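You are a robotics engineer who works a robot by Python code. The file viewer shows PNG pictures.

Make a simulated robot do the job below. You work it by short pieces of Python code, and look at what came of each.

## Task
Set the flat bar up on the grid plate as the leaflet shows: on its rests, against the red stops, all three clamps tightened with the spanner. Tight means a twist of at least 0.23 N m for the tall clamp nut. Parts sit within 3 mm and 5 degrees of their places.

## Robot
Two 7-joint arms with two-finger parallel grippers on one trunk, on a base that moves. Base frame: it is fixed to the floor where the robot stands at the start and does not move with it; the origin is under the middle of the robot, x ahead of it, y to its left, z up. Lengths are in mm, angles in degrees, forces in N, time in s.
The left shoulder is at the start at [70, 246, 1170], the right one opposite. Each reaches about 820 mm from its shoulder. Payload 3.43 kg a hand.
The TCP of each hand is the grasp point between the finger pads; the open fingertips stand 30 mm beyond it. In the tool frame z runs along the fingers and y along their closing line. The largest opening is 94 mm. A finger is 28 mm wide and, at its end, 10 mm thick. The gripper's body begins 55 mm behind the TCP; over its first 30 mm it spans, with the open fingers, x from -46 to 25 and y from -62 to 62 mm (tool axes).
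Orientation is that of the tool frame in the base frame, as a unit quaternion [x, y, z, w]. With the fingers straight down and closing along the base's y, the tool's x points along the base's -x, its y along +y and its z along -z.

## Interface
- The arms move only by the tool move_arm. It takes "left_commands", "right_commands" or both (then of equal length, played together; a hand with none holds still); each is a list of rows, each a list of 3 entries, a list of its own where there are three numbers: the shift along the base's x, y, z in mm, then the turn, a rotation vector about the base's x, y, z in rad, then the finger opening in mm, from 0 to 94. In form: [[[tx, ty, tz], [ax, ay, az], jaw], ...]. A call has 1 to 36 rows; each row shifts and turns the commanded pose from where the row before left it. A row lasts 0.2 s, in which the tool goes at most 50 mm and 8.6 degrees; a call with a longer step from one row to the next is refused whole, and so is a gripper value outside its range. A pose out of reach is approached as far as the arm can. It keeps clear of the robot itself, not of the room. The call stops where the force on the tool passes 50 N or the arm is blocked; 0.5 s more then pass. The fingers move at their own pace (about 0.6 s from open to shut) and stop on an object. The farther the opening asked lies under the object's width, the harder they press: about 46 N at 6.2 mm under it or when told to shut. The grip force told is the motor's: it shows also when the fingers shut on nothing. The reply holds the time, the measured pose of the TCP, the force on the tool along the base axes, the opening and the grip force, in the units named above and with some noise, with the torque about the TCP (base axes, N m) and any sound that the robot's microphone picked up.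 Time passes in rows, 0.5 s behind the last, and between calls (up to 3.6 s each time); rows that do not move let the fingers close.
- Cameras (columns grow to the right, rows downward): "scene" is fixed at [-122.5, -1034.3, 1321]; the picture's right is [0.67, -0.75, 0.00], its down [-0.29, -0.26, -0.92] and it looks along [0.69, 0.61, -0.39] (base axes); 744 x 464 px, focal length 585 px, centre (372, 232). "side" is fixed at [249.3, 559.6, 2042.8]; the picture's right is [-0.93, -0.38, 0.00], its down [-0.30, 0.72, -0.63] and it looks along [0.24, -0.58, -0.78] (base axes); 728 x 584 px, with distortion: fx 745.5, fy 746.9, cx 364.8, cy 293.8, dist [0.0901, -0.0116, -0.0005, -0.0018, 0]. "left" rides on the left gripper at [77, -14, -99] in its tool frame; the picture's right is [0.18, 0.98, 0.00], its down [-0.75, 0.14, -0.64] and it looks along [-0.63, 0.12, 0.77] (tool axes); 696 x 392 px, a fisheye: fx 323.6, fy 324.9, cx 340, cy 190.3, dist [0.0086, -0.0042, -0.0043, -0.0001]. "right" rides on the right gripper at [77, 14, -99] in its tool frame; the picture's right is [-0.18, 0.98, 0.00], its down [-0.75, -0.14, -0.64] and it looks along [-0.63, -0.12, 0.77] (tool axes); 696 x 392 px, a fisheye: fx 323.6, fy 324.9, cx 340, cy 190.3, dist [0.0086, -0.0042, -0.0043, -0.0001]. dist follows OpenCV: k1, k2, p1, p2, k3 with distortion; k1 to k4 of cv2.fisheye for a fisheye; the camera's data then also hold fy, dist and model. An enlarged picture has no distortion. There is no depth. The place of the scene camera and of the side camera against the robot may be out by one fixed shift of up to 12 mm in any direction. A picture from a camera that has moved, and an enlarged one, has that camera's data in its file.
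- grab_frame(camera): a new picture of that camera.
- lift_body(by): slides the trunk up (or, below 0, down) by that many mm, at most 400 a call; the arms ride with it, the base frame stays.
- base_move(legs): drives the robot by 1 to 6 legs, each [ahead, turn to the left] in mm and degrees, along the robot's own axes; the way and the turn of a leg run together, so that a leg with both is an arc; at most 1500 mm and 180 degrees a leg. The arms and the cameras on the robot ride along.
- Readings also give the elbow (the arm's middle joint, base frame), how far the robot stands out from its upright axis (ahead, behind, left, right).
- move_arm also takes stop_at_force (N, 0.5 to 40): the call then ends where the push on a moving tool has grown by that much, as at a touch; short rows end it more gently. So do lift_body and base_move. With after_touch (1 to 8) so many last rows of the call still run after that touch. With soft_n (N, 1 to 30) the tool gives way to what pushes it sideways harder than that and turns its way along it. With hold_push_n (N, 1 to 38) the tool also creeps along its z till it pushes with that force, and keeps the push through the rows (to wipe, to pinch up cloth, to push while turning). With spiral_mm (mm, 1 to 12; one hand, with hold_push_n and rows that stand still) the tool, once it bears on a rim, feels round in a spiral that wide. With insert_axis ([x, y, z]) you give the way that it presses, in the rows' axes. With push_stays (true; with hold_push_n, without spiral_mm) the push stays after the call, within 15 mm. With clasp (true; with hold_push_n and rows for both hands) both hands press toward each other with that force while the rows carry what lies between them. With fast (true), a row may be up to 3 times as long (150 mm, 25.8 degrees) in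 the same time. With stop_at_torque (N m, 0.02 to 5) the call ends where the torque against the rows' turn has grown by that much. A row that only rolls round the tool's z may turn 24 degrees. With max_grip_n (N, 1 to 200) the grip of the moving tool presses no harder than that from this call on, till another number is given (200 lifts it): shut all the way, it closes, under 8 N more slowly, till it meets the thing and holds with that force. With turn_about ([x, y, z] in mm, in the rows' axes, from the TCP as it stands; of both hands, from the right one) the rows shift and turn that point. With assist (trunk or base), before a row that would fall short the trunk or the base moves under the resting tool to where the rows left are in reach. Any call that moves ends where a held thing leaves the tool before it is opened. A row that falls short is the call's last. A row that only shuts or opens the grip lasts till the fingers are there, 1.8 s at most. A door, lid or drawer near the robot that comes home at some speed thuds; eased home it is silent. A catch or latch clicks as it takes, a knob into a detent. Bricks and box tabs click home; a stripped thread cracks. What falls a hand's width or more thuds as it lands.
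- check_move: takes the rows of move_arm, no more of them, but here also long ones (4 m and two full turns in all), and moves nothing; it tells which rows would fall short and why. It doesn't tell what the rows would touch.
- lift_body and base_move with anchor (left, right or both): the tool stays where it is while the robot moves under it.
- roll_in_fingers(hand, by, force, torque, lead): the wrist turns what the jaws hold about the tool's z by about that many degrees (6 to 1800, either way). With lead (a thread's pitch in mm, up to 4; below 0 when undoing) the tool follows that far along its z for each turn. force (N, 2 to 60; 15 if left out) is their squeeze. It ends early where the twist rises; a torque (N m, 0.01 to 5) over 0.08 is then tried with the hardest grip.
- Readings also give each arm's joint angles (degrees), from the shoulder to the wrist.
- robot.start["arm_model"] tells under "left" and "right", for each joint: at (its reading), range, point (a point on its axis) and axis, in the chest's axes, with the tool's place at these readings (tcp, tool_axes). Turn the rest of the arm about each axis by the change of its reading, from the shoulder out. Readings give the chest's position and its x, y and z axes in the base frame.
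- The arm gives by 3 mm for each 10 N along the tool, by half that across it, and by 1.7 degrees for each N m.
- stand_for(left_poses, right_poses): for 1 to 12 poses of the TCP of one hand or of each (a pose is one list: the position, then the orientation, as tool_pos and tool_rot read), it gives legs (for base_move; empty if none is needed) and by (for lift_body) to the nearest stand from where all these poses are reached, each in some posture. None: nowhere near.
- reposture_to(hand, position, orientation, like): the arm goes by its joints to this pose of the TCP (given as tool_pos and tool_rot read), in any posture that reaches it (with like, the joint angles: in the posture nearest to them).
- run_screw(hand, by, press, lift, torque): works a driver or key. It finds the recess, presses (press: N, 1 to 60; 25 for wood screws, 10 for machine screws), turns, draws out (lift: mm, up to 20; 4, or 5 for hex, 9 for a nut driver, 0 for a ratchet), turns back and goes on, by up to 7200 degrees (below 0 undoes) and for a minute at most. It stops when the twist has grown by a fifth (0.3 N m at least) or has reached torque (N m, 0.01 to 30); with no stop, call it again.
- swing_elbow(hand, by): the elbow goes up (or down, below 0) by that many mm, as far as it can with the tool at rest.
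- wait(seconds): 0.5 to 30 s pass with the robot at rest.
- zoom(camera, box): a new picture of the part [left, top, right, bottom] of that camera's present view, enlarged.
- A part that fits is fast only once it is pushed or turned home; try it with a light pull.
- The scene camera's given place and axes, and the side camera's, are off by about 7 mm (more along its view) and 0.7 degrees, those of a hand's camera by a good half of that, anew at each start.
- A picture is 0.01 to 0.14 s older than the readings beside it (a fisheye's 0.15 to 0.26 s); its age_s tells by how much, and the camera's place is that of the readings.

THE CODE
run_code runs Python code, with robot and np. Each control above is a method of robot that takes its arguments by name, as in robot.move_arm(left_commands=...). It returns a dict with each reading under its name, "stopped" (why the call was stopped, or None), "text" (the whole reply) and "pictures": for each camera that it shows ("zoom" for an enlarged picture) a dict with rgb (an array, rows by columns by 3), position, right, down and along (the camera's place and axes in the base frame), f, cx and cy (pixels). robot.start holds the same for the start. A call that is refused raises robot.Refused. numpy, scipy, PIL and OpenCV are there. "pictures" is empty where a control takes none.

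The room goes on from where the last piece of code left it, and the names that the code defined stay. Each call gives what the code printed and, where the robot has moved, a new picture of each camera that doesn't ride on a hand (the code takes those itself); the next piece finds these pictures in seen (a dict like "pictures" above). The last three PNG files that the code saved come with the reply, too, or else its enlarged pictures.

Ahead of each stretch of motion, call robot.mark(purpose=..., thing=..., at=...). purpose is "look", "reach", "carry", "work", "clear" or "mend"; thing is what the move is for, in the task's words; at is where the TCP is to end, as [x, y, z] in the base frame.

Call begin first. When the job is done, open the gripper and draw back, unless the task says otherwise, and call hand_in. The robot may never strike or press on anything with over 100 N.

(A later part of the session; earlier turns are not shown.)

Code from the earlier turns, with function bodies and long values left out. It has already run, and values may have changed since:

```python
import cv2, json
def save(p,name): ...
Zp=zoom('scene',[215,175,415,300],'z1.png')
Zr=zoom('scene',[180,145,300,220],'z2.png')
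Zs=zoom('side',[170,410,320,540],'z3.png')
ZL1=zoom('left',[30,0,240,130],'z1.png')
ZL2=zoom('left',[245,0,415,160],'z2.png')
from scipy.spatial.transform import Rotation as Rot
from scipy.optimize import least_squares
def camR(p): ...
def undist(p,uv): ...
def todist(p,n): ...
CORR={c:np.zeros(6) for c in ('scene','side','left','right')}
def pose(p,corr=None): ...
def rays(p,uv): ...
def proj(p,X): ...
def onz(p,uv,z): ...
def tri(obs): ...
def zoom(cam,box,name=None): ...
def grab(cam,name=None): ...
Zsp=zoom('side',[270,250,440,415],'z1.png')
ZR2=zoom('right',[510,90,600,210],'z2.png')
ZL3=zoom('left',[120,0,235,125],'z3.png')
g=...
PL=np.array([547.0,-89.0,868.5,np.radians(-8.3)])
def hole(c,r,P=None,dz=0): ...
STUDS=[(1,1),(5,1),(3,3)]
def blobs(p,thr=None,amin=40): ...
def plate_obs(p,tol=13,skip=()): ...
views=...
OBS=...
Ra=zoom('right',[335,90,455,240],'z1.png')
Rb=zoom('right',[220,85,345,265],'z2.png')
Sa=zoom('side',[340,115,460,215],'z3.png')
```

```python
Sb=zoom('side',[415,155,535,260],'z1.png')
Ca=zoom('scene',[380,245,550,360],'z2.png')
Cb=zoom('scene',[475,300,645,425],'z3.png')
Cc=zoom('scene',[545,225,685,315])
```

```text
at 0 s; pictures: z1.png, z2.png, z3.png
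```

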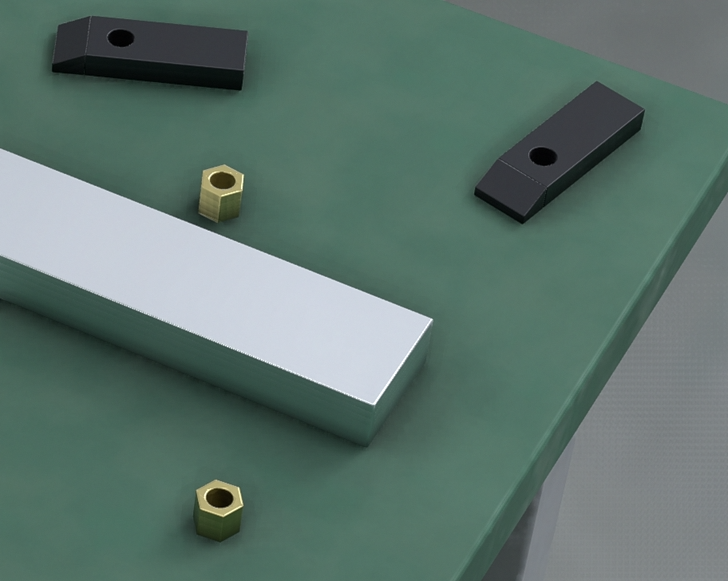

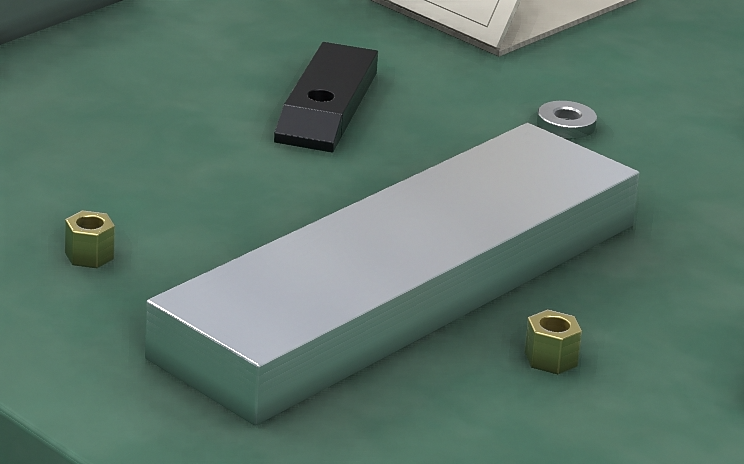

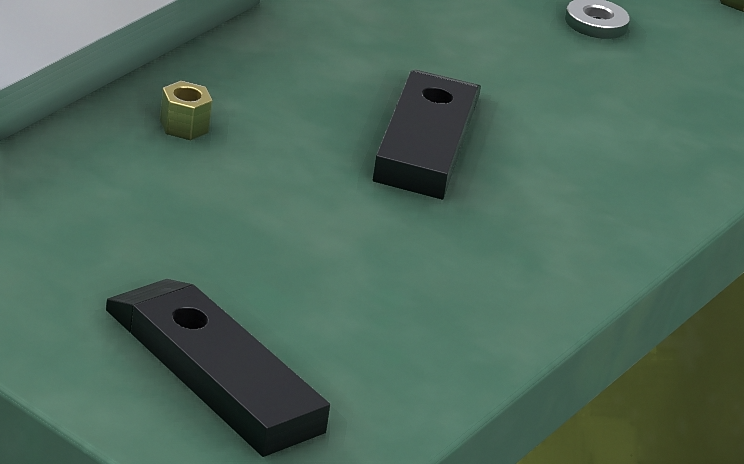

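```python
TIE={
'nutA':[(Ra,(497,160)),(Sb,(219.5,497)),(Ca,(90,222.5))],
'nutB':[(Ra,(26,370)),(Rb,(521,328)),(Sa,(652.5,421)),(Sb,(222.5,180)),(Ca,(554.5,323.5)),(Cb,(187.5,94))],
'nutC':[(Sa,(190,72)),(Cc,(610,347))],
'W1':[(Ra,(300.5,629)),(Sa,(174.5,469.5)),(Ca,(567.5,113.5))],
'W2':[(Rb,(433.5,607.5)),(Sa,(291.5,182)),(Cb,(598,12)),(Cc,(402,403))],
'W3':[(Sa,(87,153)),(Cc,(452.5,290))],
'K1':[(Ra,(493,501)),(Ca,(320.5,95.5)),(ZL1,(120,514))],
'K2':[(Rb,(408.5,457.5)),(Sa,(545,271)),(Sb,(120.5,37.5)),(Cb,(437,95.5))],
'K3':[(Rb,(286.5,108)),(Sb,(542.5,156)),(Cb,(190,318))],
'Bnl':[(Ra,(304,87)),(Sb,(373,404)),(Ca,(147,301))],
'Bnr':[(Ra,(126,94)),(Rb,(604,100)),(Sb,(433,320)),(Ca,(259,367))],
'Bfl':[(Ra,(274,580)),(Sa,(308,457)),(Ca,(528,123))],
'Bfr':[(Ra,(137,584)),(Rb,(613,505)),(Sa,(377,372)),(Ca,(639,172))],
'ring':[(Rb,(619.5,635.5)),(Sa,(117.5,298)),(Cc,(145,246))],
'S11':[(Zp,(215,48.5)),(ZL3,(148,172)),(views[8],(428,421))],
'S51':[(Zp,(385.5,130)),(ZR2,(433,443)),(views[9],(602,278)),(views[10],(297.5,20))],
'S33':[(Zp,(421,55)),(ZR2,(548,629)),(views[8],(116,571)),(views[9],(138,372))],
'g0':[(Zs,(390,451)),(ZL2,(552,308)),(Zr,(138,218))],
'g1':[(Zs,(478,328)),(ZL2,(400,252)),(Zr,(202,253))],
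'g2':[(Zs,(561,211)),(ZL2,(238,192)),(Zr,(270,288))],
'r0':[(Zs,(260,355)),(ZL2,(494,478)),(Zr,(262,143))],
'r1':[(Zs,(351,235)),(ZL2,(348,428)),(Zr,(329,175))],
'r2':[(Zs,(436,120)),(ZL2,(192,376)),(Zr,(399,209))],
'b0':[(Zs,(137,277)),(ZL2,(441,613)),(Zr,(385,102))],
'b1':[(Zs,(230,159)),(ZL2,(303,571)),(Zr,(453,132))],
'b2':[(ZL2,(157,525)),(Zr,(526,163))],
}
PT={k:tri(v)[0] for k,v in TIE.items()}
CAMS=['scene','side','left','right']
def BA(verbose=True,sig_pose=(0.25,0.0006)):
    global PL
    obs=list(OBS)+[(p,k,np.array(uv,float)) for k,v in TIE.items() for p,uv in v]
    names=list(TIE)
    keys={}
    for p,k,uv in obs:
        if p['cam'] in('left','right'): keys.setdefault((p['cam'],)+tuple(np.round(p['position'],1)),len(keys))
    N=np.array([undist(p,uv)[0] for p,k,uv in obs]); D=np.c_[N,np.ones(len(N))]; D/=np.linalg.norm(D,axis=1)[:,None]
    O=np.array([p['position'] for p,k,uv in obs],float); R0=np.array([camR(p) for p,k,uv in obs])
    ci=np.array([CAMS.index(p['cam']) for p,k,uv in obs])
    ki=np.array([keys.get((p['cam'],)+tuple(np.round(p['position'],1)),-1) for p,k,uv in obs])
    ish=np.array([isinstance(k,tuple) for p,k,uv in obs]); cr=np.array([k[1:] if isinstance(k,tuple) else (0,0) for p,k,uv in obs],float)
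    pi=np.array([0 if isinstance(k,tuple) else names.index(k) for p,k,uv in obs])
    w=np.array([min(p['f'],2000)/(0.7 if isinstance(k,tuple) else 1.2) for p,k,uv in obs])
    E1=np.cross(D,[0,1,0.]);E1/=np.linalg.norm(E1,axis=1)[:,None];E2=np.cross(D,E1)
    nk=len(keys)
    x0=np.r_[np.concatenate([CORR[c] for c in CAMS]),PL,np.zeros(6*nk),np.concatenate([PT[k] if k in PT else tri(TIE[k])[0] for k in names])]
    pri=np.array([[6,6,8,.008,.008,.008]]*2+[[2.5,2.5,2.5,.0045,.0045,.0045]]*2).ravel()
    def f(x):
        C=x[:24].reshape(4,6);P=x[24:28];Q=np.r_[x[28:28+6*nk].reshape(nk,6),np.zeros((1,6))];X=x[28+6*nk:].reshape(-1,3)
        a=P[3];H=np.c_[P[0]+40*(cr[:,1]*np.cos(a)+cr[:,0]*np.sin(a)),P[1]+40*(cr[:,1]*np.sin(a)-cr[:,0]*np.cos(a)),np.full(len(cr),P[2])]
        W=np.where(ish[:,None],H,X[pi])
        c=C[ci]+Q[ki]
        v=np.einsum('ni,nij->nj',W-O,R0)-c[:,:3]
        v=Rot.from_rotvec(-c[:,3:]).apply(v); v/=np.linalg.norm(v,axis=1)[:,None]
        return np.r_[(v*E1).sum(1)*w,(v*E2).sum(1)*w,x[:24]/pri,(Q[:-1]/np.repeat(sig_pose,3)).ravel()]
    s=least_squares(f,x0,loss='soft_l1',f_scale=2.5,x_scale='jac'); x=s.x
    for i,c in enumerate(CAMS): CORR[c]=x[6*i:6*i+6]
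    PL=x[24:28]
    for i,k in enumerate(names): PT[k]=x[28+6*nk+3*i:28+6*nk+3*i+3]
    r=np.hypot(s.fun[:len(obs)],s.fun[len(obs):2*len(obs)])
    cov=np.linalg.inv(s.jac.T@s.jac); sd=np.sqrt(np.diag(cov))
    if verbose:
        for i,c in enumerate(CAMS): print(c,CORR[c][:3],np.degrees(CORR[c][3:]),'sd',sd[6*i:6*i+3],'rms',np.sqrt((r[ci==i]**2).mean()).round(2))
        print('plate',PL[:3],np.degrees(PL[3]).round(2),'sd',sd[24:27])
        print('worst',[(obs[i][0]['cam'],obs[i][1],r[i].round(1)) for i in np.argsort(-r)[:6]])
    return {k:x[28+6*j:34+6*j] for k,j in keys.items()}
BA()
for k in PT: print(k,PT[k])
for (c,r),k in zip(STUDS,['S11','S51','S33']): print(k,PT[k]-hole(c,r))
```

```text
scene [-0.26  7.96  2.28] [ 0.11  0.01 -0.02] sd [2.64 1.96 1.96] rms 0.38
side [-1.45 -2.32  6.23] [ 0.29  0.08 -0.01] sd [3.53 2.91 2.34] rms 0.28
left [-0.04  1.73 -0.32] [ 0.17 -0.11 -0.27] sd [1.79 1.88 1.8 ] rms 0.19
right [ 0.27 -1.01 -0.98] [-0.11  0.25  0.01] sd [1.73 1.88 1.82] rms 0.43
plate [546.77 -92.61 865.27] -8.13 sd [1.83 1.77 1.79]
worst [('right', ('h', 2, 4), np.float64(2.5)), ('scene', 'b2', np.float64(1.1)), ('scene', ('h', 2, 4), np.float64(1.0)), ('side', 'Bfl', np.float64(0.9)), ('scene', ('h', 2, 4), np.float64(0.9)), ('side', 'Bnr', np.float64(0.9))]
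nutA [ 498.34 -529.    855.24]
nutB [ 553.17 -700.33  855.33]
nutC [ 802.46 -831.57  855.16]
W1 [ 720.86 -612.58  845.94]
W2 [ 740.62 -791.59  846.24]
W3 [ 826.78 -776.23  846.04]
K1 [ 653.99 -529.79  852.1 ]
K2 [ 622.13 -771.97  852.17]
K3 [ 434.35 -768.74  852.18]
Bnl [ 456.17 -590.39  864.53]
Bnr [ 448.24 -645.31  864.36]
Bfl [ 669.34 -621.18  864.43]
Bfr [ 660.54 -676.39  865.07]
ring [ 777.67 -691.35  851.85]
S11 [ 580.81 -137.86  930.17]
S51 [ 558.3  -296.3   930.07]
S33 [ 648.62 -228.62  930.08]
g0 [608.77 166.08 873.81]
g1 [601.02 111.75 873.75]
g2 [593.18  57.33 874.18]
r0 [663.4  158.25 893.55]
r1 [655.38 104.   893.39]
r2 [647.72  49.49 893.23]
b0 [717.55 150.63 899.86]
b1 [709.64  96.31 900.07]
b2 [701.61  41.87 899.93]
S11 [ 0.1  0.  64.9]
S51 [ 0.2  -0.05 64.8 ]
S33 [ 0.02 -0.25 64.81]
at 0 s; pictures: none, as the robot has not moved
```

```python
U1=zoom('scene',[100,160,420,440],'z1.png')
U2=zoom('right',[380,0,620,100],'z2.png')
U3=zoom('side',[400,230,728,584],'z3.png')
print(onz(robot.start['pictures']['scene']|{'cam':'scene'},[(124,177),(536,452),(300,285)],840))
```

```text
[[ 543.76  436.31  840.  ]
 [ 365.39 -839.7   840.  ]
 [ 451.16 -358.98  840.  ]]
at 0 s; pictures: z1.png, z2.png, z3.png
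```

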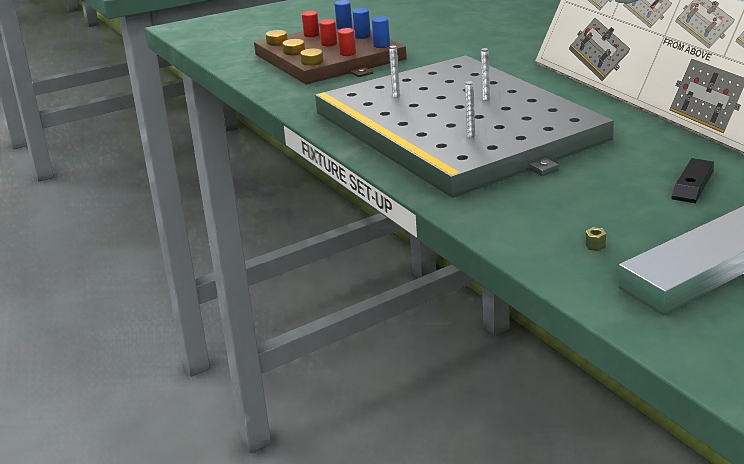

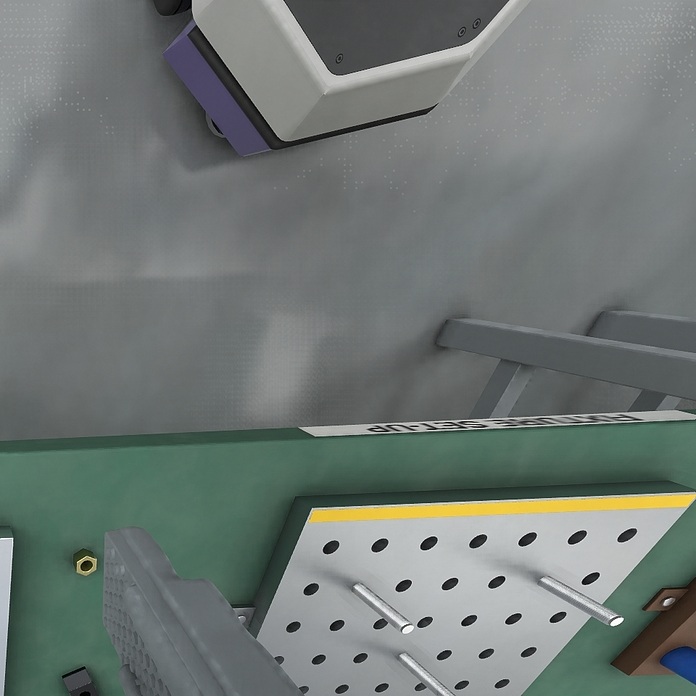

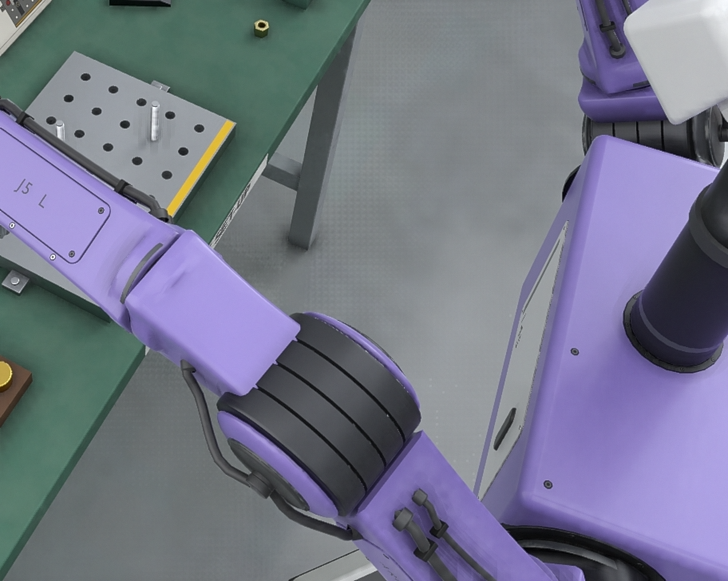

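```python
for z in (1200,1250,1300): print(z,onz(U3,[(600,137),(520,525)],z))
print('leg',onz(U3,(300,250),0),onz(U1,(255,450),0))
for z in (100,200,300): print('base',z,onz(U2,[(275,148),(435,108),(330,75),(465,45)],z))
U4=zoom('right',[420,0,660,60],'z1.png')
U5=zoom('left',[60,0,330,60],'z2.png')
def qdown(yaw):
    # tool pointing down; yaw (deg) about base z from the start orientation
    return (Rot.from_euler('z',yaw,degrees=True)*Rot.from_quat([0,1,0,0])).as_quat().tolist()
Lp=[list(PT['b0'][:2])+[915]+qdown(-8),list(PT['g2'][:2])+[892]+qdown(-8),list(hole(5,3)[:2])+[915]+qdown(-8),list(hole(5,0)[:2])+[915]+qdown(-8),list(hole(3,4)[:2])+[915]+qdown(-8)]
Rp=[list(PT['W3'][:2])+[872]+qdown(-8),list(PT['nutC'][:2])+[872]+qdown(-8),list(PT['K3'][:2])+[872]+qdown(80),list(hole(1,1)[:2])+[950]+qdown(-8),list(hole(3,3)[:2])+[950]+qdown(-8),[860,-690,872]+qdown(-8)]
Lp=[[float(x) for x in p] for p in Lp];Rp=[[float(x) for x in p] for p in Rp]
print(robot.stand_for(left_poses=Lp)['text'])
print(robot.stand_for(right_poses=Rp)['text'])
print(robot.stand_for(left_poses=Lp,right_poses=Rp)['text'])
```

```text
1200 [[ 117.92 -199.02 1200.  ]
 [ 117.37  163.11 1200.  ]]
1250 [[ 125.95 -154.11 1250.  ]
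 [ 125.43  186.45 1250.  ]]
1300 [[ 133.99 -109.21 1300.  ]
 [ 133.5   209.78 1300.  ]]
leg [ 421.1  -775.17    0.  ] [581.49 369.98   0.  ]
base 100 [[251.76 -70.05 100.  ]
 [250.55 159.53 100.  ]
 [185.68  -7.19 100.  ]
 [190.29 176.35 100.  ]]
base 200 [[ 252.06 -116.99  200.  ]
 [ 250.95   93.1   200.  ]
 [ 191.59  -59.47  200.  ]
 [ 195.8   108.5   200.  ]]
base 300 [[ 252.35 -163.92  300.  ]
 [ 251.35   26.68  300.  ]
 [ 197.49 -111.74  300.  ]
 [ 201.32   40.65  300.  ]]
legs: [[0.0, -45.0], [318.2, 0.0], [0.0, 45.0]]
by: 0.0
legs: [[0.0, -45.0], [424.3, 0.0], [0.0, 60.0]]
by: 0.0
legs: [[0.0, -53.1], [375.0, 0.0], [0.0, 68.1]]
by: -100.0
at 0 s; pictures: scene, side, z1.png, z2.png
```

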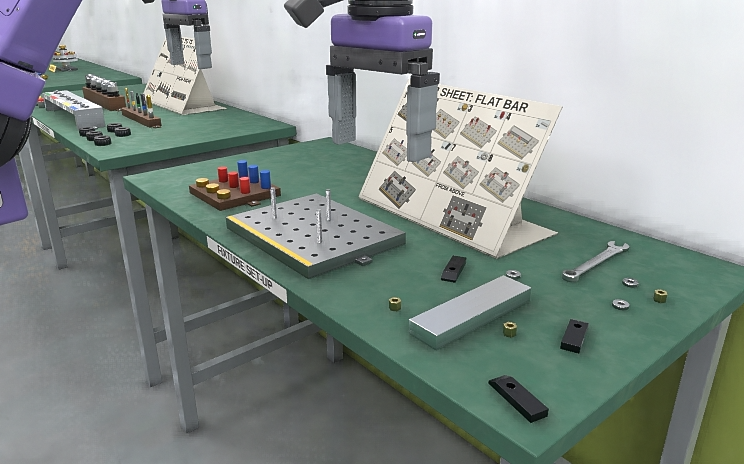

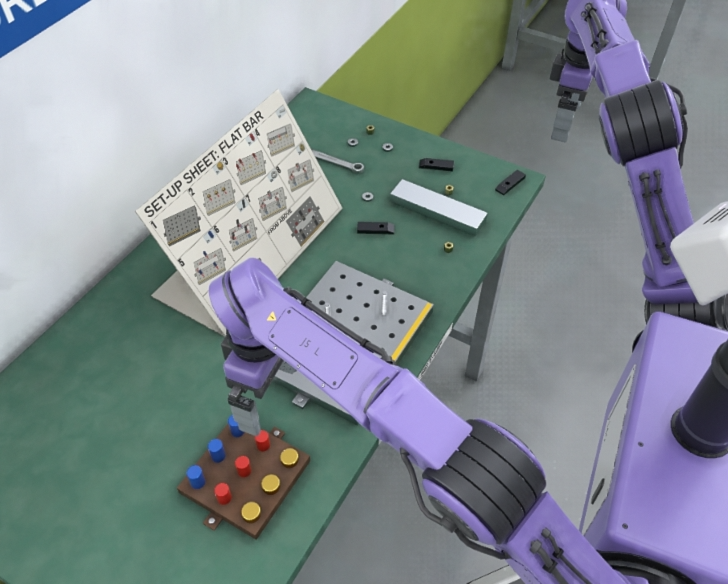

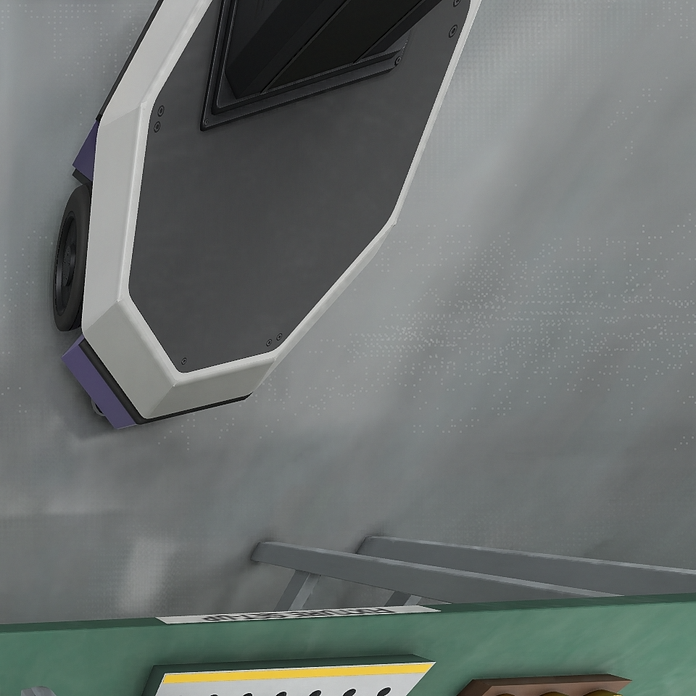

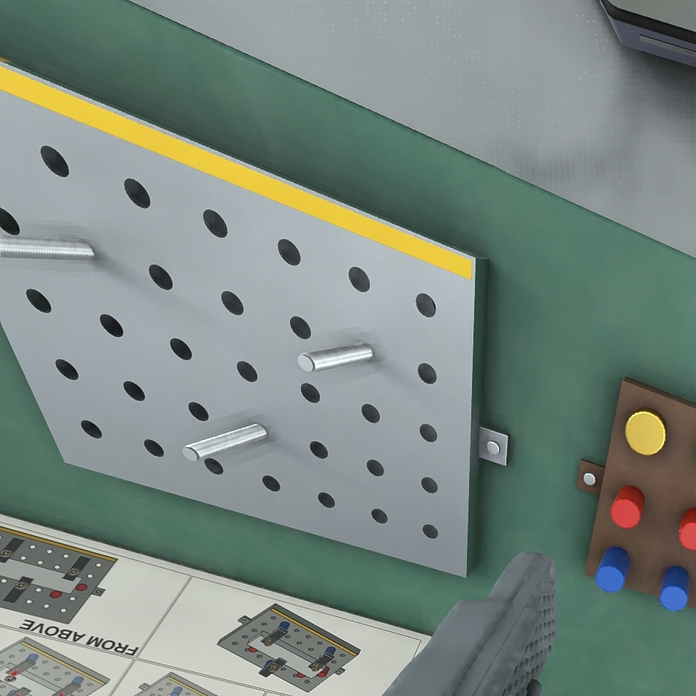

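```python
TZ=840.1
Cs1=zoom('scene',[555,252,605,288],'z1.png')
Cs2=zoom('scene',[592,232,642,266],'z2.png')
Ss=zoom('side',[312,140,372,185],'z3.png')
print('K1 top',onz(Ra,[(453,490),(512,469),(566,572),(510,593)],TZ+12),'nose bottom',onz(Ra,[(432,451),(493,425)],TZ))
print('K2 top',onz(Cb,[(411,71),(481,85),(447,173),(376,155)],TZ+12),onz(Sa,[(515,248),(680,264),(676,305),(509,290)],TZ+12))
print('K3 top',onz(Cb,[(193,284),(330,404),(267,428),(133,304)],TZ+12),onz(Rb,[(146,52),(324,85),(324,143),(146,113)],TZ+12))
sc=robot.start['pictures']['scene']|{'cam':'scene'}
print('leaflet base',onz(sc,[(358,197),(497,257),(558,233)],TZ))
sd=robot.start['pictures']['side']|{'cam':'side'}
print('leaflet top right',tri([(sc,(563,107)),(sd,(278,90))]))
print('gold dia',np.linalg.norm(np.diff(onz(ZL2,[(356,252),(445,252)],874),axis=0)),'red',np.linalg.norm(np.diff(onz(ZL2,[(315.5,428),(381,428)],893.4),axis=0)),'blue',np.linalg.norm(np.diff(onz(ZL2,[(271,571),(335,571)],900),axis=0)))
B=blobs(views[9]); print([round(float(np.linalg.norm(np.diff(onz(views[9],[(b[0]-max(b[2:])/2-.5,b[1]),(b[0]+max(b[2:])/2+.5,b[1])],PL[2]),axis=0))),1) for b in B])
```

```text
K1 top [[ 645.05 -545.55  852.1 ]
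 [ 638.27 -522.39  852.1 ]
 [ 700.23 -499.61  852.1 ]
 [ 708.51 -522.74  852.1 ]] nose bottom [[ 633.43 -551.27  840.1 ]
 [ 624.48 -527.12  840.1 ]]
K2 top [[ 632.85 -756.32  852.1 ]
 [ 641.33 -781.55  852.1 ]
 [ 573.62 -797.16  852.1 ]
 [ 567.25 -772.3   852.1 ]] [[ 638.47 -780.78  852.1 ]
 [ 572.87 -797.01  852.1 ]
 [ 566.67 -772.57  852.1 ]
 [ 632.21 -755.51  852.1 ]]
K3 top [[ 451.69 -760.25  852.1 ]
 [ 425.86 -823.33  852.1 ]
 [ 402.39 -813.79  852.1 ]
 [ 428.47 -750.6   852.1 ]] [[ 402.7  -813.34  852.1 ]
 [ 427.81 -751.29  852.1 ]
 [ 451.32 -759.09  852.1 ]
 [ 426.06 -823.64  852.1 ]]
leaflet base [[ 840.53 -130.68  840.1 ]
 [ 770.43 -551.41  840.1 ]
 [ 953.77 -585.55  840.1 ]]
leaflet top right (array([ 908.21, -581.25, 1102.83]), [1.0, 1.0])
gold dia 29.417576312280797 red 22.710534685909487 blue 23.779183979873054
[12.5, 12.4, 12.6, 12.5, 12.6, 12.6, 12.6, 12.4, 12.5, 12.5, 12.5]
at 0 s; pictures: z1.png, z2.png, z3.png
```

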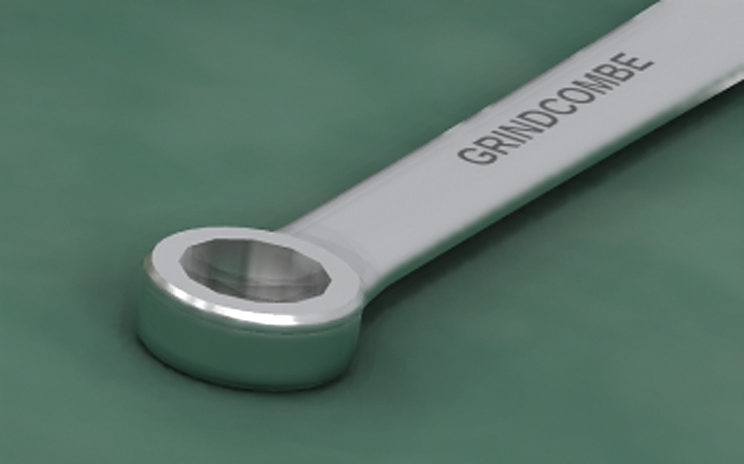

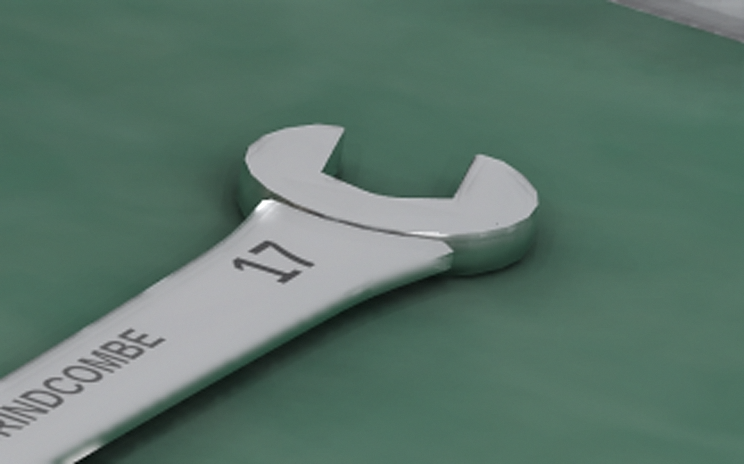

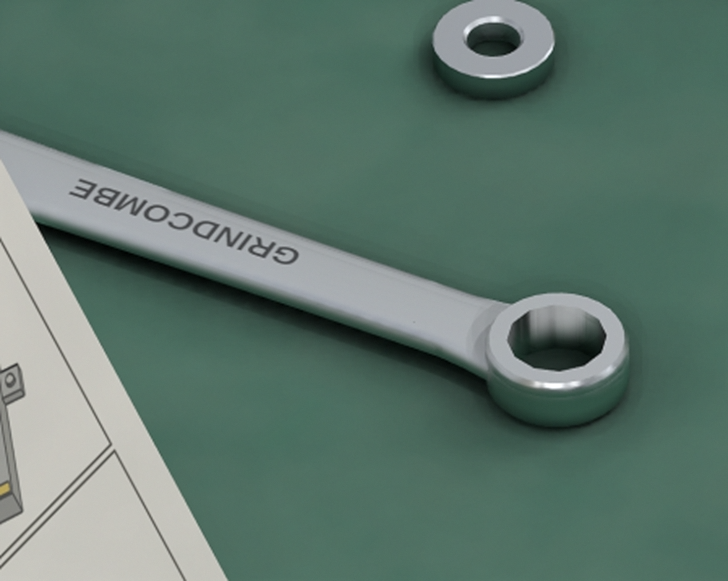

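```python
AM=robot.start['arm_model']
def fk(h,q,full=False):
    m=AM[h]; R=np.eye(3); t=np.zeros(3); P=[];A=[]
    for i in range(7):
        a=np.array(m['axis'][i]);a=a/np.linalg.norm(a);p=np.array(m['point'][i])
        P.append(R@p+t);A.append(R@a)
        Ri=Rot.from_rotvec(a*np.radians(q[i]-m['at'][i])).as_matrix()
        t=R@(p-Ri@p)+t; R=R@Ri
    x=R@np.array(m['tcp'])+t; Rt=R@np.array(m['tool_axes']).T
    return (x,Rt,np.array(P),np.array(A)) if full else (x,Rt)
def Rdown(yaw): return Rot.from_quat(qdown(yaw)).as_matrix()
def ik(h,x,R,q0,n=60):
    q=np.array(q0,float); lo,hi=np.array(AM[h]['range']).T
    for it in range(n):
        p,Rt,P,A=fk(h,q,True)
        e=np.r_[(x-p)/300,Rot.from_matrix(R@Rt.T).as_rotvec()]
        J=np.r_[np.cross(A,p-P).T/300,A.T]
        Ji=J.T@np.linalg.inv(J@J.T+1e-3*np.eye(6))
        g=(np.exp(-(q-lo)/10)-np.exp(-(hi-q)/10))*0.15*(it<n-8)
        dq=Ji@e+(np.eye(7)-Ji@J)@g
        dq*=min(1,0.3/max(np.abs(dq).max(),1e-9))
        q=np.clip(q+np.degrees(dq),lo,hi)
    p,Rt=fk(h,q); return q,np.linalg.norm(x-p)+100*np.linalg.norm(Rot.from_matrix(R@Rt.T).as_rotvec()),min((q-lo).min(),(hi-q).min())
print('spanner open end',onz(Cs2,[(392,190)],TZ+8),onz(Cs2,[(355,222)],TZ+9),onz(Cs1,[(256,268)],TZ+12),onz(Ss,[(558,338)],TZ+12))
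def P3(xy,z): return np.array([xy[0],xy[1],z],float)
def around(c,r,a,d=75): return hole(c,r)[:2]+d*np.array([np.cos(np.radians(a)),np.sin(np.radians(a))])
LT=[('b0',P3(PT['b0'],915),-8),('g2',P3(PT['g2'],892),-8),('53',P3(hole(5,3),915),-8),('50',P3(hole(5,0),915),-8),('34',P3(hole(3,4),915),-8),('10',P3(hole(1,0),915),-8)]
RT=[('bar',np.array([560,-633,875.]),-8),('barP',P3(hole(3.5,2),910),82),('barP2',P3(hole(3.5,2),910),-98),('K3',P3(PT['K3'],872),68),('K1',P3(PT['K1'],872),20),('W3',P3(PT['W3'],872),-8),('nC',P3(PT['nutC'],872),-8),('nA',P3(PT['nutA'],872),-8),('11',P3(hole(1,1),940),-8),('51',P3(hole(5,1),940),-8),('33',P3(hole(3,3),940),-8),('sp',np.array([855,-695,872.]),-2),('t11',P3(around(1,1,20),955),20),('t11b',P3(around(1,1,-35),955),-35),('t33',P3(around(3,3,-110),955),-110),('t51',P3(around(5,1,-110),955),-110)]
def evalstand(X,Y,th,dz=0,v=True):
    Rb=Rot.from_euler('z',th,degrees=True).as_matrix(); c=np.array([X,Y,1170.9+dz]); out=[]
    for h,T in (('left',LT),('right',RT)):
        for n,x,yaw in T:
            q,e,m=ik(h,Rb.T@(x-c),Rb.T@Rdown(yaw),AM[h]['at'],40)
            out.append((n,round(e),round(m),round(q[3]),round(q[6])))
            if v>1: print(h,n,q.round(),round(e,1),round(m))
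    edge=-57-((X-PL[0])*np.cos(PL[3])+(Y-PL[1])*np.sin(PL[3]))
    print((X,Y,th,dz),'edge',round(edge),[o for o in out if o[1]>1 or o[2]<22])
for s in [(225,-300,15),(225,-350,15),(225,-350,5),(250,-350,0),(250,-380,-8),(225,-400,10),(200,-380,15)]: evalstand(*s)
```

```text
spanner open end [[ 953.63 -707.77  848.1 ]] [[ 937.11 -708.68  849.1 ]] [[ 777.43 -691.63  852.1 ]] [[ 777.21 -690.71  852.1 ]]
(225, -300, 15, 0) edge 232 [('53', 0, 10, 88, 73), ('50', 0, 8, 115, 79), ('34', 0, 14, 85, 56), ('10', 0, 16, 128, 44), ('bar', 0, 1, 143, -89), ('barP', 0, 7, 117, -20), ('barP2', 0, 4, 117, 154), ('K3', 26, 0, 138, -163), ('K1', 0, 13, 131, -64), ('nA', 200, 0, 144, -105), ('11', 0, 6, 101, 98), ('51', 0, 9, 133, 60), ('33', 0, 10, 108, 71), ('t11', 0, 8, 84, 68), ('t11b', 0, 10, 101, 109), ('t33', 0, 9, 124, 153), ('t51', 34, 0, 144, 147)]
(225, -350, 15, 0) edge 225 [('53', 0, 13, 95, 63), ('50', 0, 11, 122, 67), ('34', 0, 17, 90, 47), ('10', 0, 14, 130, 35), ('bar', 32, 0, 144, -90), ('barP', 0, 7, 108, -6), ('barP2', 0, 1, 108, 163), ('K3', 47, 0, 144, -147), ('K1', 0, 14, 130, -50), ('nA', 184, 0, 144, -96), ('11', 0, 5, 89, 108), ('51', 0, 8, 125, 74), ('33', 0, 9, 99, 82), ('t11', 0, 5, 70, 76), ('t11b', 0, 8, 90, 119), ('t33', 0, 6, 116, 161), ('t51', 0, 2, 141, 158)]
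(225, -350, 5, 0) edge 225 [('53', 0, 16, 106, 58), ('50', 0, 12, 130, 64), ('34', 0, 21, 102, 43), ('10', 0, 5, 139, 35), ('bar', 0, 3, 141, -61), ('barP', 0, 5, 97, 3), ('barP2', 10, 0, 97, 171), ('K3', 26, 0, 144, -144), ('K1', 0, 11, 121, -28), ('nA', 75, 0, 144, -89), ('11', 3, 0, 77, 112), ('51', 0, 6, 116, 80), ('33', 0, 7, 88, 90), ('sp', 0, 21, 64, -11), ('t11', 27, 0, 54, 81), ('t11b', 0, 4, 78, 125), ('t33', 0, 2, 106, 165), ('t51', 0, 5, 132, 160)]
(250, -350, 0, 0) edge 200 [('g2', 0, 14, 128, 5), ('53', 0, 16, 116, 58), ('50', 0, 6, 138, 66), ('10', 45, 0, 144, 35), ('bar', 0, 3, 141, -59), ('barP', 0, 3, 97, 8), ('barP2', 31, 0, 97, 172), ('K3', 43, 0, 144, -144), ('K1', 0, 9, 122, -22), ('nA', 78, 0, 144, -90), ('11', 36, 0, 76, 117), ('51', 0, 5, 115, 85), ('33', 0, 4, 87, 95), ('sp', 0, 17, 66, -9), ('t11', 74, 0, 54, 84), ('t11b', 0, 1, 77, 130), ('t33', 1, 0, 106, 168), ('t51', 0, 4, 131, 163)]
(250, -380, -8, 0) edge 196 [('b0', 0, 15, 93, -13), ('g2', 0, 8, 129, -19), ('53', 0, 17, 127, 51), ('50', 53, 0, 144, 58), ('34', 0, 21, 123, 38), ('10', 129, 0, 144, 25), ('bar', 0, 9, 135, -28), ('barP', 14, 0, 82, 17), ('barP2', 97, 0, 84, 172), ('K3', 54, 0, 144, -142), ('K1', 0, 7, 112, 3), ('W3', 0, 16, 60, -4), ('nC', 0, 19, 62, -13), ('nA', 0, 1, 142, -11), ('11', 153, 0, 63, 117), ('51', 0, 1, 103, 95), ('33', 23, 0, 70, 104), ('sp', 0, 12, 54, 4), ('t11', 234, 0, 42, 81), ('t11b', 90, 0, 60, 136), ('t33', 47, 0, 93, 172), ('t51', 0, 0, 120, 167)]
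(225, -400, 10, 0) edge 218 [('53', 0, 17, 106, 51), ('50', 0, 12, 132, 55), ('10', 0, 9, 135, 28), ('bar', 12, 0, 144, -64), ('barP', 0, 5, 92, 10), ('barP2', 28, 0, 92, 172), ('K3', 127, 0, 144, -136), ('K1', 0, 10, 123, -21), ('nA', 77, 0, 144, -79), ('11', 14, 0, 68, 118), ('51', 0, 6, 111, 90), ('33', 0, 6, 82, 96), ('sp', 0, 20, 74, -11), ('t11', 68, 0, 42, 83), ('t11b', 0, 3, 71, 131), ('t33', 3, 0, 102, 170), ('t51', 0, 4, 128, 165)]
(200, -380, 15, 0) edge 246 [('53', 0, 14, 92, 56), ('50', 0, 13, 121, 59), ('34', 0, 18, 85, 41), ('10', 0, 19, 125, 30), ('bar', 0, 0, 144, -69), ('barP', 0, 8, 98, -1), ('barP2', 0, 0, 98, 166), ('K3', 61, 0, 144, -140), ('K1', 0, 13, 124, -35), ('nA', 98, 0, 144, -86), ('11', 0, 4, 77, 110), ('51', 0, 8, 116, 79), ('33', 0, 9, 88, 87), ('t11', 0, 2, 54, 77), ('t11b', 0, 7, 78, 123), ('t33', 0, 4, 107, 164), ('t51', 0, 6, 132, 159)]
at 0 s; pictures: none, as the robot has not moved
```

```python
import time
def rod(a,t):
    K=np.array([[0,-a[2],a[1]],[a[2],0,-a[0]],[-a[1],a[0],0]]); return np.eye(3)+np.sin(t)*K+(1-np.cos(t))*K@K
AMN={h:dict(a=np.array([np.array(a)/np.linalg.norm(a) for a in AM[h]['axis']]),p=np.array(AM[h]['point']),at=np.array(AM[h]['at']),tcp=np.array(AM[h]['tcp']),ta=np.array(AM[h]['tool_axes']).T,rng=np.array(AM[h]['range'])) for h in AM}
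def bik(h,X,R,n=50):
    m=AMN[h];N=len(X);q=np.tile(m['at'],(N,1));lo,hi=m['rng'].T
    for it in range(n+1):
        Rc=np.tile(np.eye(3),(N,1,1));t=np.zeros((N,3));P=[];A=[]
        for i in range(7):
            P.append(Rc@m['p'][i]+t);A.append(Rc@m['a'][i])
            Ri=Rot.from_rotvec(np.outer(np.radians(q[:,i]-m['at'][i]),m['a'][i])).as_matrix()
            t=np.einsum('nij,nj->ni',Rc,m['p'][i]-Ri@m['p'][i])+t;Rc=Rc@Ri
        p=Rc@m['tcp']+t;Rt=Rc@m['ta'];P=np.stack(P,1);A=np.stack(A,1)
        e=np.c_[(X-p)/300,Rot.from_matrix(R@Rt.transpose(0,2,1)).as_rotvec()]
        if it==n: break
        J=np.concatenate([np.cross(A,p[:,None]-P)/300,A],2).transpose(0,2,1)
        Ji=J.transpose(0,2,1)@np.linalg.inv(J@J.transpose(0,2,1)+1e-3*np.eye(6))
        g=(np.exp(-(q-lo)/10)-np.exp(-(hi-q)/10))*0.25*(it<n-6)
        dq=np.einsum('nij,nj->ni',Ji,e)+np.einsum('nij,nj->ni',np.eye(7)-Ji@J,g)
        dq*=np.minimum(1,0.3/np.maximum(np.abs(dq).max(1),1e-9))[:,None]
        q=np.clip(q+np.degrees(dq),lo,hi)
    mg=np.minimum(q-lo,hi-q); mg[:,3]=np.minimum((q[:,3]-2)/2,144-q[:,3])
    return q,np.linalg.norm(e,axis=1)*300,mg.min(1)
RT=[t for t in RT if t[0]!='barP2']
RT=[(n,(np.array([845,-697,872.]) if n=='sp' else x),(-6 if n=='sp' else y)) for n,x,y in RT]
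stands=[(X,Y,th,dz) for X in (110,140,170,200,230) for Y in (-220,-260,-300,-340,-380) for th in (-16,-8,0,8,16,24,32) for dz in (-100,-30,40)]
t0=time.time();M={}
for h,T in (('left',LT),('right',RT)):
    XX=[];RR=[]
    for X,Y,th,dz in stands:
        Rb=Rot.from_euler('z',th,degrees=True).as_matrix(); c=np.array([X,Y,1170.9+dz])
        for n,x,yaw in T: XX.append(Rb.T@(x-c));RR.append(Rb.T@Rdown(yaw))
    q,e,m=bik(h,np.array(XX),np.array(RR)); M[h]=np.where(e>1,-e,m).reshape(len(stands),-1)
S=np.c_[M['left'],M['right']]; nm=[t[0] for t in LT+RT]
for i in np.argsort(-S.min(1))[:14]: print(stands[i],[(nm[j],round(S[i,j])) for j in np.argsort(S[i])[:6]])
print(time.time()-t0)
```

```text
(170, -300, 8, 40) [('nA', 3), ('t33', 9), ('nC', 9), ('t11', 11), ('t51', 11), ('W3', 11)]
(170, -340, 8, 40) [('t11', 3), ('nA', 4), ('t33', 5), ('t51', 8), ('K3', 8), ('11', 10)]
(200, -300, 0, 40) [('t11', 3), ('t33', 4), ('nA', 4), ('t51', 8), ('11', 9), ('10', 10)]
(170, -380, 16, 40) [('nA', 0), ('K3', 2), ('t33', 4), ('t11', 6), ('t51', 7), ('bar', 9)]
(140, -300, 16, 40) [('nC', -5), ('nA', 3), ('W3', 5), ('53', 10), ('K3', 10), ('t51', 11)]
(170, -300, 0, -100) [('t11', -6), ('nC', -4), ('W3', -3), ('nA', 1), ('t51', 2), ('g2', 8)]
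(140, -340, 16, 40) [('b0', -7), ('nA', 4), ('t33', 10), ('K3', 10), ('t11', 11), ('t51', 12)]
(170, -260, 16, 40) [('nA', -7), ('nC', -2), ('t51', 2), ('K3', 6), ('53', 7), ('34', 12)]
(200, -340, 8, 40) [('nA', -7), ('t33', 3), ('K3', 5), ('t11', 6), ('t51', 7), ('bar', 10)]
(230, -260, 0, 40) [('nA', -8), ('t51', 5), ('t33', 7), ('10', 7), ('t11', 10), ('51', 11)]
(140, -300, 8, -100) [('nC', -8), ('W3', -5), ('t51', 0), ('nA', 0), ('t11', 9), ('K3', 10)]
(230, -300, 0, 40) [('nA', -9), ('t33', 3), ('10', 5), ('t11', 5), ('t51', 7), ('11', 8)]
(200, -260, 8, 40) [('nA', -11), ('t51', 4), ('K3', 11), ('t33', 11), ('51', 12), ('nC', 13)]
(170, -300, 0, -30) [('nC', -12), ('W3', -11), ('sp', -2), ('t11', 0), ('nA', 4), ('t33', 8)]
9.57894492149353
at 0 s; pictures: none, as the robot has not moved
```

```python
def pl(x,yaw): return [float(v) for v in x]+qdown(yaw)
print(robot.stand_for(left_poses=[pl(x,y) for n,x,y in LT],right_poses=[pl(x,y) for n,x,y in RT if n in('bar','barP','K3','W3','nC','nA','11','33','sp','t11b','t33','t51')])['text'])
def sim(legs):
    x=np.zeros(2);th=0;out=[]
    for d,a in legs:
        for i in range(50):
            th+=np.radians(a)/100;x=x+d/50*np.array([np.cos(th),np.sin(th)]);th+=np.radians(a)/100;out.append((*x,th))
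    return np.array(out)
for a1,a2 in [(-61.2,0),(-70,1),(-80,1)]:
    if a2==0: legs=[[0,a1],[342,0],[0,8-a1]]
    else:
        s=least_squares(lambda v: sim([[0,a1],[v[0],0],[v[1],8-a1]])[-1,:2]-[170,-300],[200,100]); legs=[[0,a1],[s.x[0],0],[s.x[1],8-a1]]
    o=sim(legs); hr=o[:,:2]+720*np.c_[np.cos(o[:,2]-1.088),np.sin(o[:,2]-1.088)]
    print(np.round(legs,1).tolist(),o[-1],np.linalg.norm(hr-[-122,-1034],axis=1).min())
# hex angles of the nuts
def hexang(p,pts,z):
    W=onz(p,pts,z)[:,:2];c=W.mean(0);a=np.arctan2(*(W-c).T[::-1]); return c,np.degrees(np.angle(np.exp(6j*a).mean())/6),np.linalg.norm(W-c,axis=1).mean()
print(hexang(Ra,[(497,134),(523,147),(523,173),(495,187),(471,176),(472,148)],855.2))
print(hexang(Rb,[(522,311),(540,319),(540,337),(520,346),(503,337),(503,320)],855.2))
print(hexang(Sa,[(179,59),(203,59),(214,72),(201,85),(178,85),(167,72)],855.2))
```

```text
legs: None
by: None
[[0.0, -61.2], [342.0, 0.0], [0.0, 69.2]] [ 164.76 -299.7     0.14] 68.38865589591389
[[0.0, -70.0], [269.5, 0.0], [98.2, 78.0]] [ 170.   -300.      0.14] 69.17179896571623
[[0.0, -80.0], [205.5, 0.0], [183.5, 88.0]] [ 170.   -300.      0.14] 68.33912336553284
(array([ 498.73, -529.02]), np.float64(-4.872584607639807), np.float64(9.828991648976809))
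Traceback (most recent call last):
  File "code19", line 18, in hexang
    W=onz(p,pts,z)[:,:2];c=W.mean(0);a=np.arctan2(*(W-c).T[::-1]); return c,np.degrees(np.angle(np.exp(6j*a).mean())/6),np.linalg.norm(W-c,axis=1).mean()
      ~~~^^^^^^^^^
  File "code8", line 34, in onz
    o,d=rays(p,uv); r=o+d*((z-o[2])/d[:,2])[:,None]
        ~~~~^^^^^^
  File "code8", line 28, in rays
    o,R=pose(p); n=undist(p,uv); d=np.c_[n,np.ones(len(n))]@R.T
        ~~~~^^^
  File "code8", line 25, in pose
    c=CORR[p['cam']] if corr is None else corr
           ~^^^^^^^
IndexError: only integers, slices (`:`), ellipsis (`...`), numpy.newaxis (`None`) and integer or boolean arrays are valid indices
at 0 s; pictures: scene, side
```

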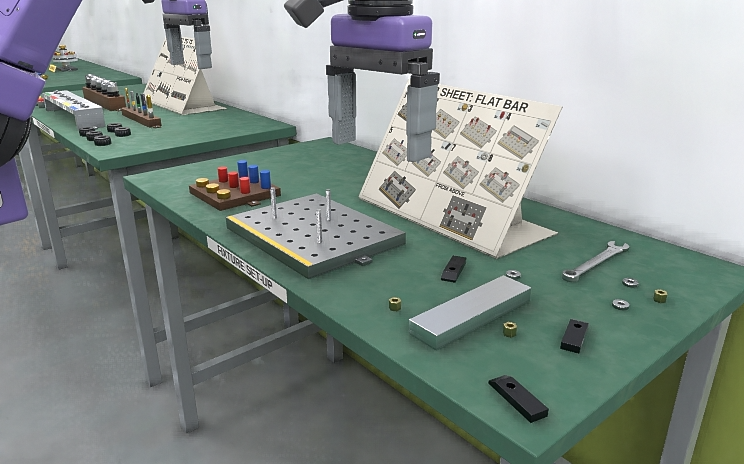

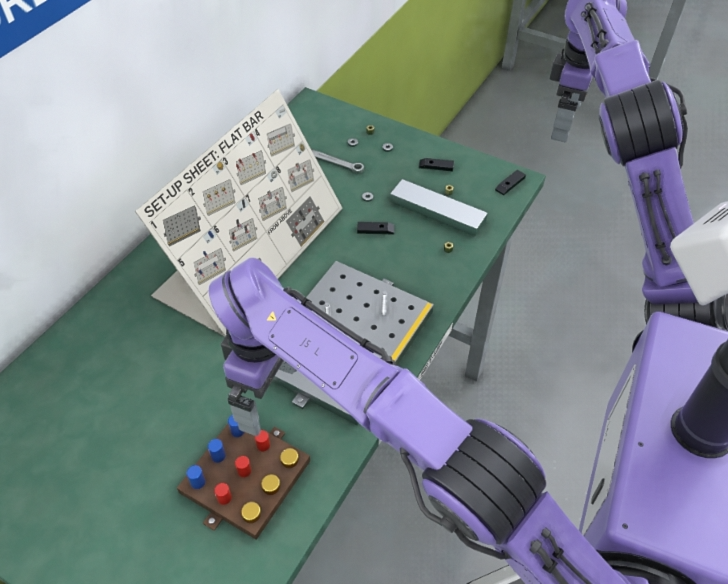

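```python
Rb=TIE['nutB'][1][0]
print(hexang(Rb,[(522,311),(540,319),(540,337),(520,346),(503,337),(503,320)],855.2))
print(hexang(Sa,[(179,59),(203,59),(214,72),(201,85),(178,85),(167,72)],855.2))
def sf(names,left=True):
    a=dict(right_poses=[pl(x,y) for n,x,y in RT if n in names])
    if left: a['left_poses']=[pl(x,y) for n,x,y in LT]
    r=robot.stand_for(**a); print(names,left,r['legs'],r['by'],(sim(r['legs'])[-1]*[1,1,57.3] if r['legs'] else None))
sf(('bar','barP','K3','K1','11','33','51'))
sf(('bar','barP','K3','W3','nC','nA','11','33','sp'))
sf(('W3','nC','nA','11','33','sp'),False)
sf(('W3','nC','11','33','sp','t11b','t33','t51'),False)
sf(('sp','t11','t11b','t33','t51'),False)
```

```text
(array([ 553.27, -700.23]), np.float64(-11.838488725364659), np.float64(9.623003530570474))
(array([ 802.39, -831.7 ]), np.float64(21.063591868035683), np.float64(10.000785224026165))
('bar', 'barP', 'K3', 'K1', '11', '33', '51') True [[0.0, -45.0], [318.2, 0.0], [0.0, 45.0]] 0.0 [ 225. -225.    0.]
('bar', 'barP', 'K3', 'W3', 'nC', 'nA', '11', '33', 'sp') True None None None
('W3', 'nC', 'nA', '11', '33', 'sp') False [[0.0, -68.2], [403.9, 0.0], [0.0, 98.2]] -300.0 [ 150.   -375.02   30.  ]
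('W3', 'nC', '11', '33', 'sp', 't11b', 't33', 't51') False [[0.0, -45.0], [424.3, 0.0], [0.0, 45.0]] -100.0 [ 300.03 -300.03    0.  ]
('sp', 't11', 't11b', 't33', 't51') False [[0.0, -45.0], [424.3, 0.0], [0.0, 45.0]] -100.0 [ 300.03 -300.03    0.  ]
at 0 s; pictures: scene, side
```

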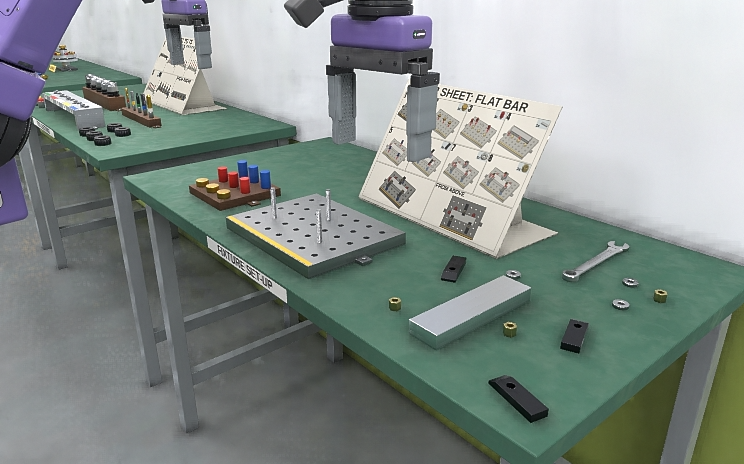

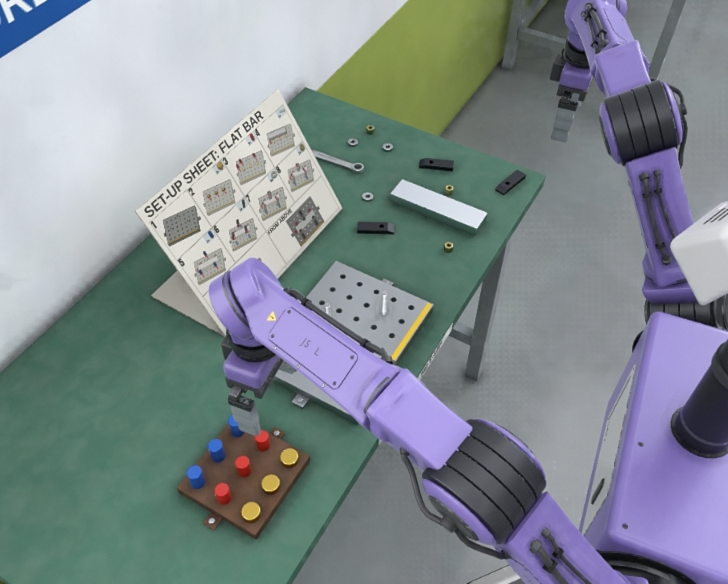

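```python
dzs=(-100,-50,0,45,85)
stands=[(X,Y,th) for X in (140,165,190,215) for Y in (-250,-280,-310,-340) for th in (-5,0,5,10,15,20)]
M={};QQ={}
for h,T in (('left',LT),('right',RT)):
    XX=[];RR=[]
    for X,Y,th in stands:
        Rz=Rot.from_euler('z',th,degrees=True).as_matrix()
        for n,x,yaw in T:
            for dz in dzs: XX.append(Rz.T@(x-[X,Y,1170.9+dz]));RR.append(Rz.T@Rdown(yaw))
    q,e,m=bik(h,np.array(XX),np.array(RR)); M[h]=np.where(e>1,-e,m).reshape(len(stands),-1,len(dzs)); QQ[h]=q.reshape(len(stands),-1,len(dzs),7)
S5=np.concatenate([M['left'],M['right']],1);S=S5.max(2);Q5=np.concatenate([QQ['left'],QQ['right']],1)
o=np.argsort(-S.min(1))
for i in o[:8]: print(stands[i],[(nm[j],round(S[i,j])) for j in np.argsort(S[i])[:7]])
i=o[0]
for j,n in enumerate(nm): print(n,S5[i,j].round(),Q5[i,j,3].round())
```

```text
(140, -310, 10) [('t11', 10), ('nC', 11), ('W3', 12), ('t33', 12), ('t51', 13), ('nA', 13), ('11', 16)]
(140, -340, 15) [('nA', 10), ('t11', 11), ('t33', 11), ('t51', 11), ('b0', 13), ('K3', 16), ('11', 16)]
(140, -310, 15) [('nA', 9), ('t51', 13), ('53', 13), ('t33', 14), ('t11', 15), ('34', 16), ('K3', 16)]
(165, -280, 10) [('nA', 9), ('t51', 10), ('nC', 15), ('t33', 15), ('t11', 15), ('53', 16), ('W3', 17)]
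(165, -310, 10) [('nA', 9), ('t51', 11), ('t11', 12), ('t33', 12), ('11', 16), ('K3', 18), ('t11b', 19)]
(190, -280, 5) [('nA', 8), ('t51', 10), ('t11', 12), ('t33', 13), ('11', 16), ('51', 18), ('10', 18)]
(190, -250, 5) [('t51', 8), ('nA', 8), ('nC', 10), ('t33', 14), ('W3', 15), ('t11', 15), ('53', 18)]
(190, -310, 5) [('t11', 7), ('nA', 8), ('t51', 9), ('t33', 10), ('11', 13), ('t11b', 16), ('K3', 16)]
b0 [24. 25. 24. 22. 19.] [102.  20.  21.  45.  -9. -71.   1.]
g2 [25. 31. 38. 43. 42.] [125.  20.  10.  96. -27. -39.  13.]
53 [18. 17. 17. 16. 16.] [ 99.  -7.  58.  70. -47. -74.  71.]
50 [24. 21. 20. 19. 19.] [116.  -4.  50. 102. -52. -55.  84.]
34 [21. 20. 19. 19. 18.] [103.  -4.  47.  63. -36. -70.  54.]
10 [23. 26. 28. 24. 22.] [131.   1.  25. 112. -34. -34.  45.]
bar [14. 15. 18. 22. 26.] [130.   4. -24. 122.  66. -21. -55.]
barP [22. 20. 19. 17. 16.] [121.  -6.  34.  92. -30. -47.  -2.]
K3 [ 8.  9. 12. 16. 21.] [ 150.   38.  -51.  128.   24.   -7. -139.]
K1 [21. 21. 21. 20. 20.] [125.  -3. -11. 104.  35. -27. -33.]
W3 [ 12.   9.  -5. -16. -23.] [ 78.  30. -25.   7.  57. -87.   9.]
nC [ 11.   7.  -7. -18. -28.] [ 75.  36. -21.   3.  55. -88.   5.]
nA [-12.   0.   4.   8.  13.] [134.  -0.  -7. 136. 113.  -6. -97.]
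11 [16. 15. 15. 14. 13.] [108.  -9.  54.  77. -40. -69. 108.]
51 [18. 21. 19. 16. 13.] [137.  -7.  28. 112. -19. -34.  77.]
33 [21. 20. 19. 18. 17.] [119.  -5.  36.  82. -24. -57.  84.]
sp [ 16.  15.  10.  -7. -20.] [ 84.  19. -32.  18.  59. -81.   9.]
t11 [10. 10. 10.  9.  8.] [ 98. -14.  60.  51. -38. -85.  72.]
t11b [18. 18. 17. 16. 16.] [114.  -7.  44.  74. -28. -67. 120.]
t33 [12. 12. 11. 10.  8.] [137. -13.  19. 100.   5. -41. 158.]
t51 [-6.  5. 13. 12.  9.] [150. -11.  19. 126.   5. -25. 149.]
at 0 s; pictures: none, as the robot has not moved
```

```python
U=zoom('right',[70,0,330,40],'z1.png')
print(proj(U,[[-122,-1034,0],[165,-1050,0]]))
```

```text
[[388.17  19.44]
 [469.91 274.47]]
at 0 s; pictures: z1.png
```

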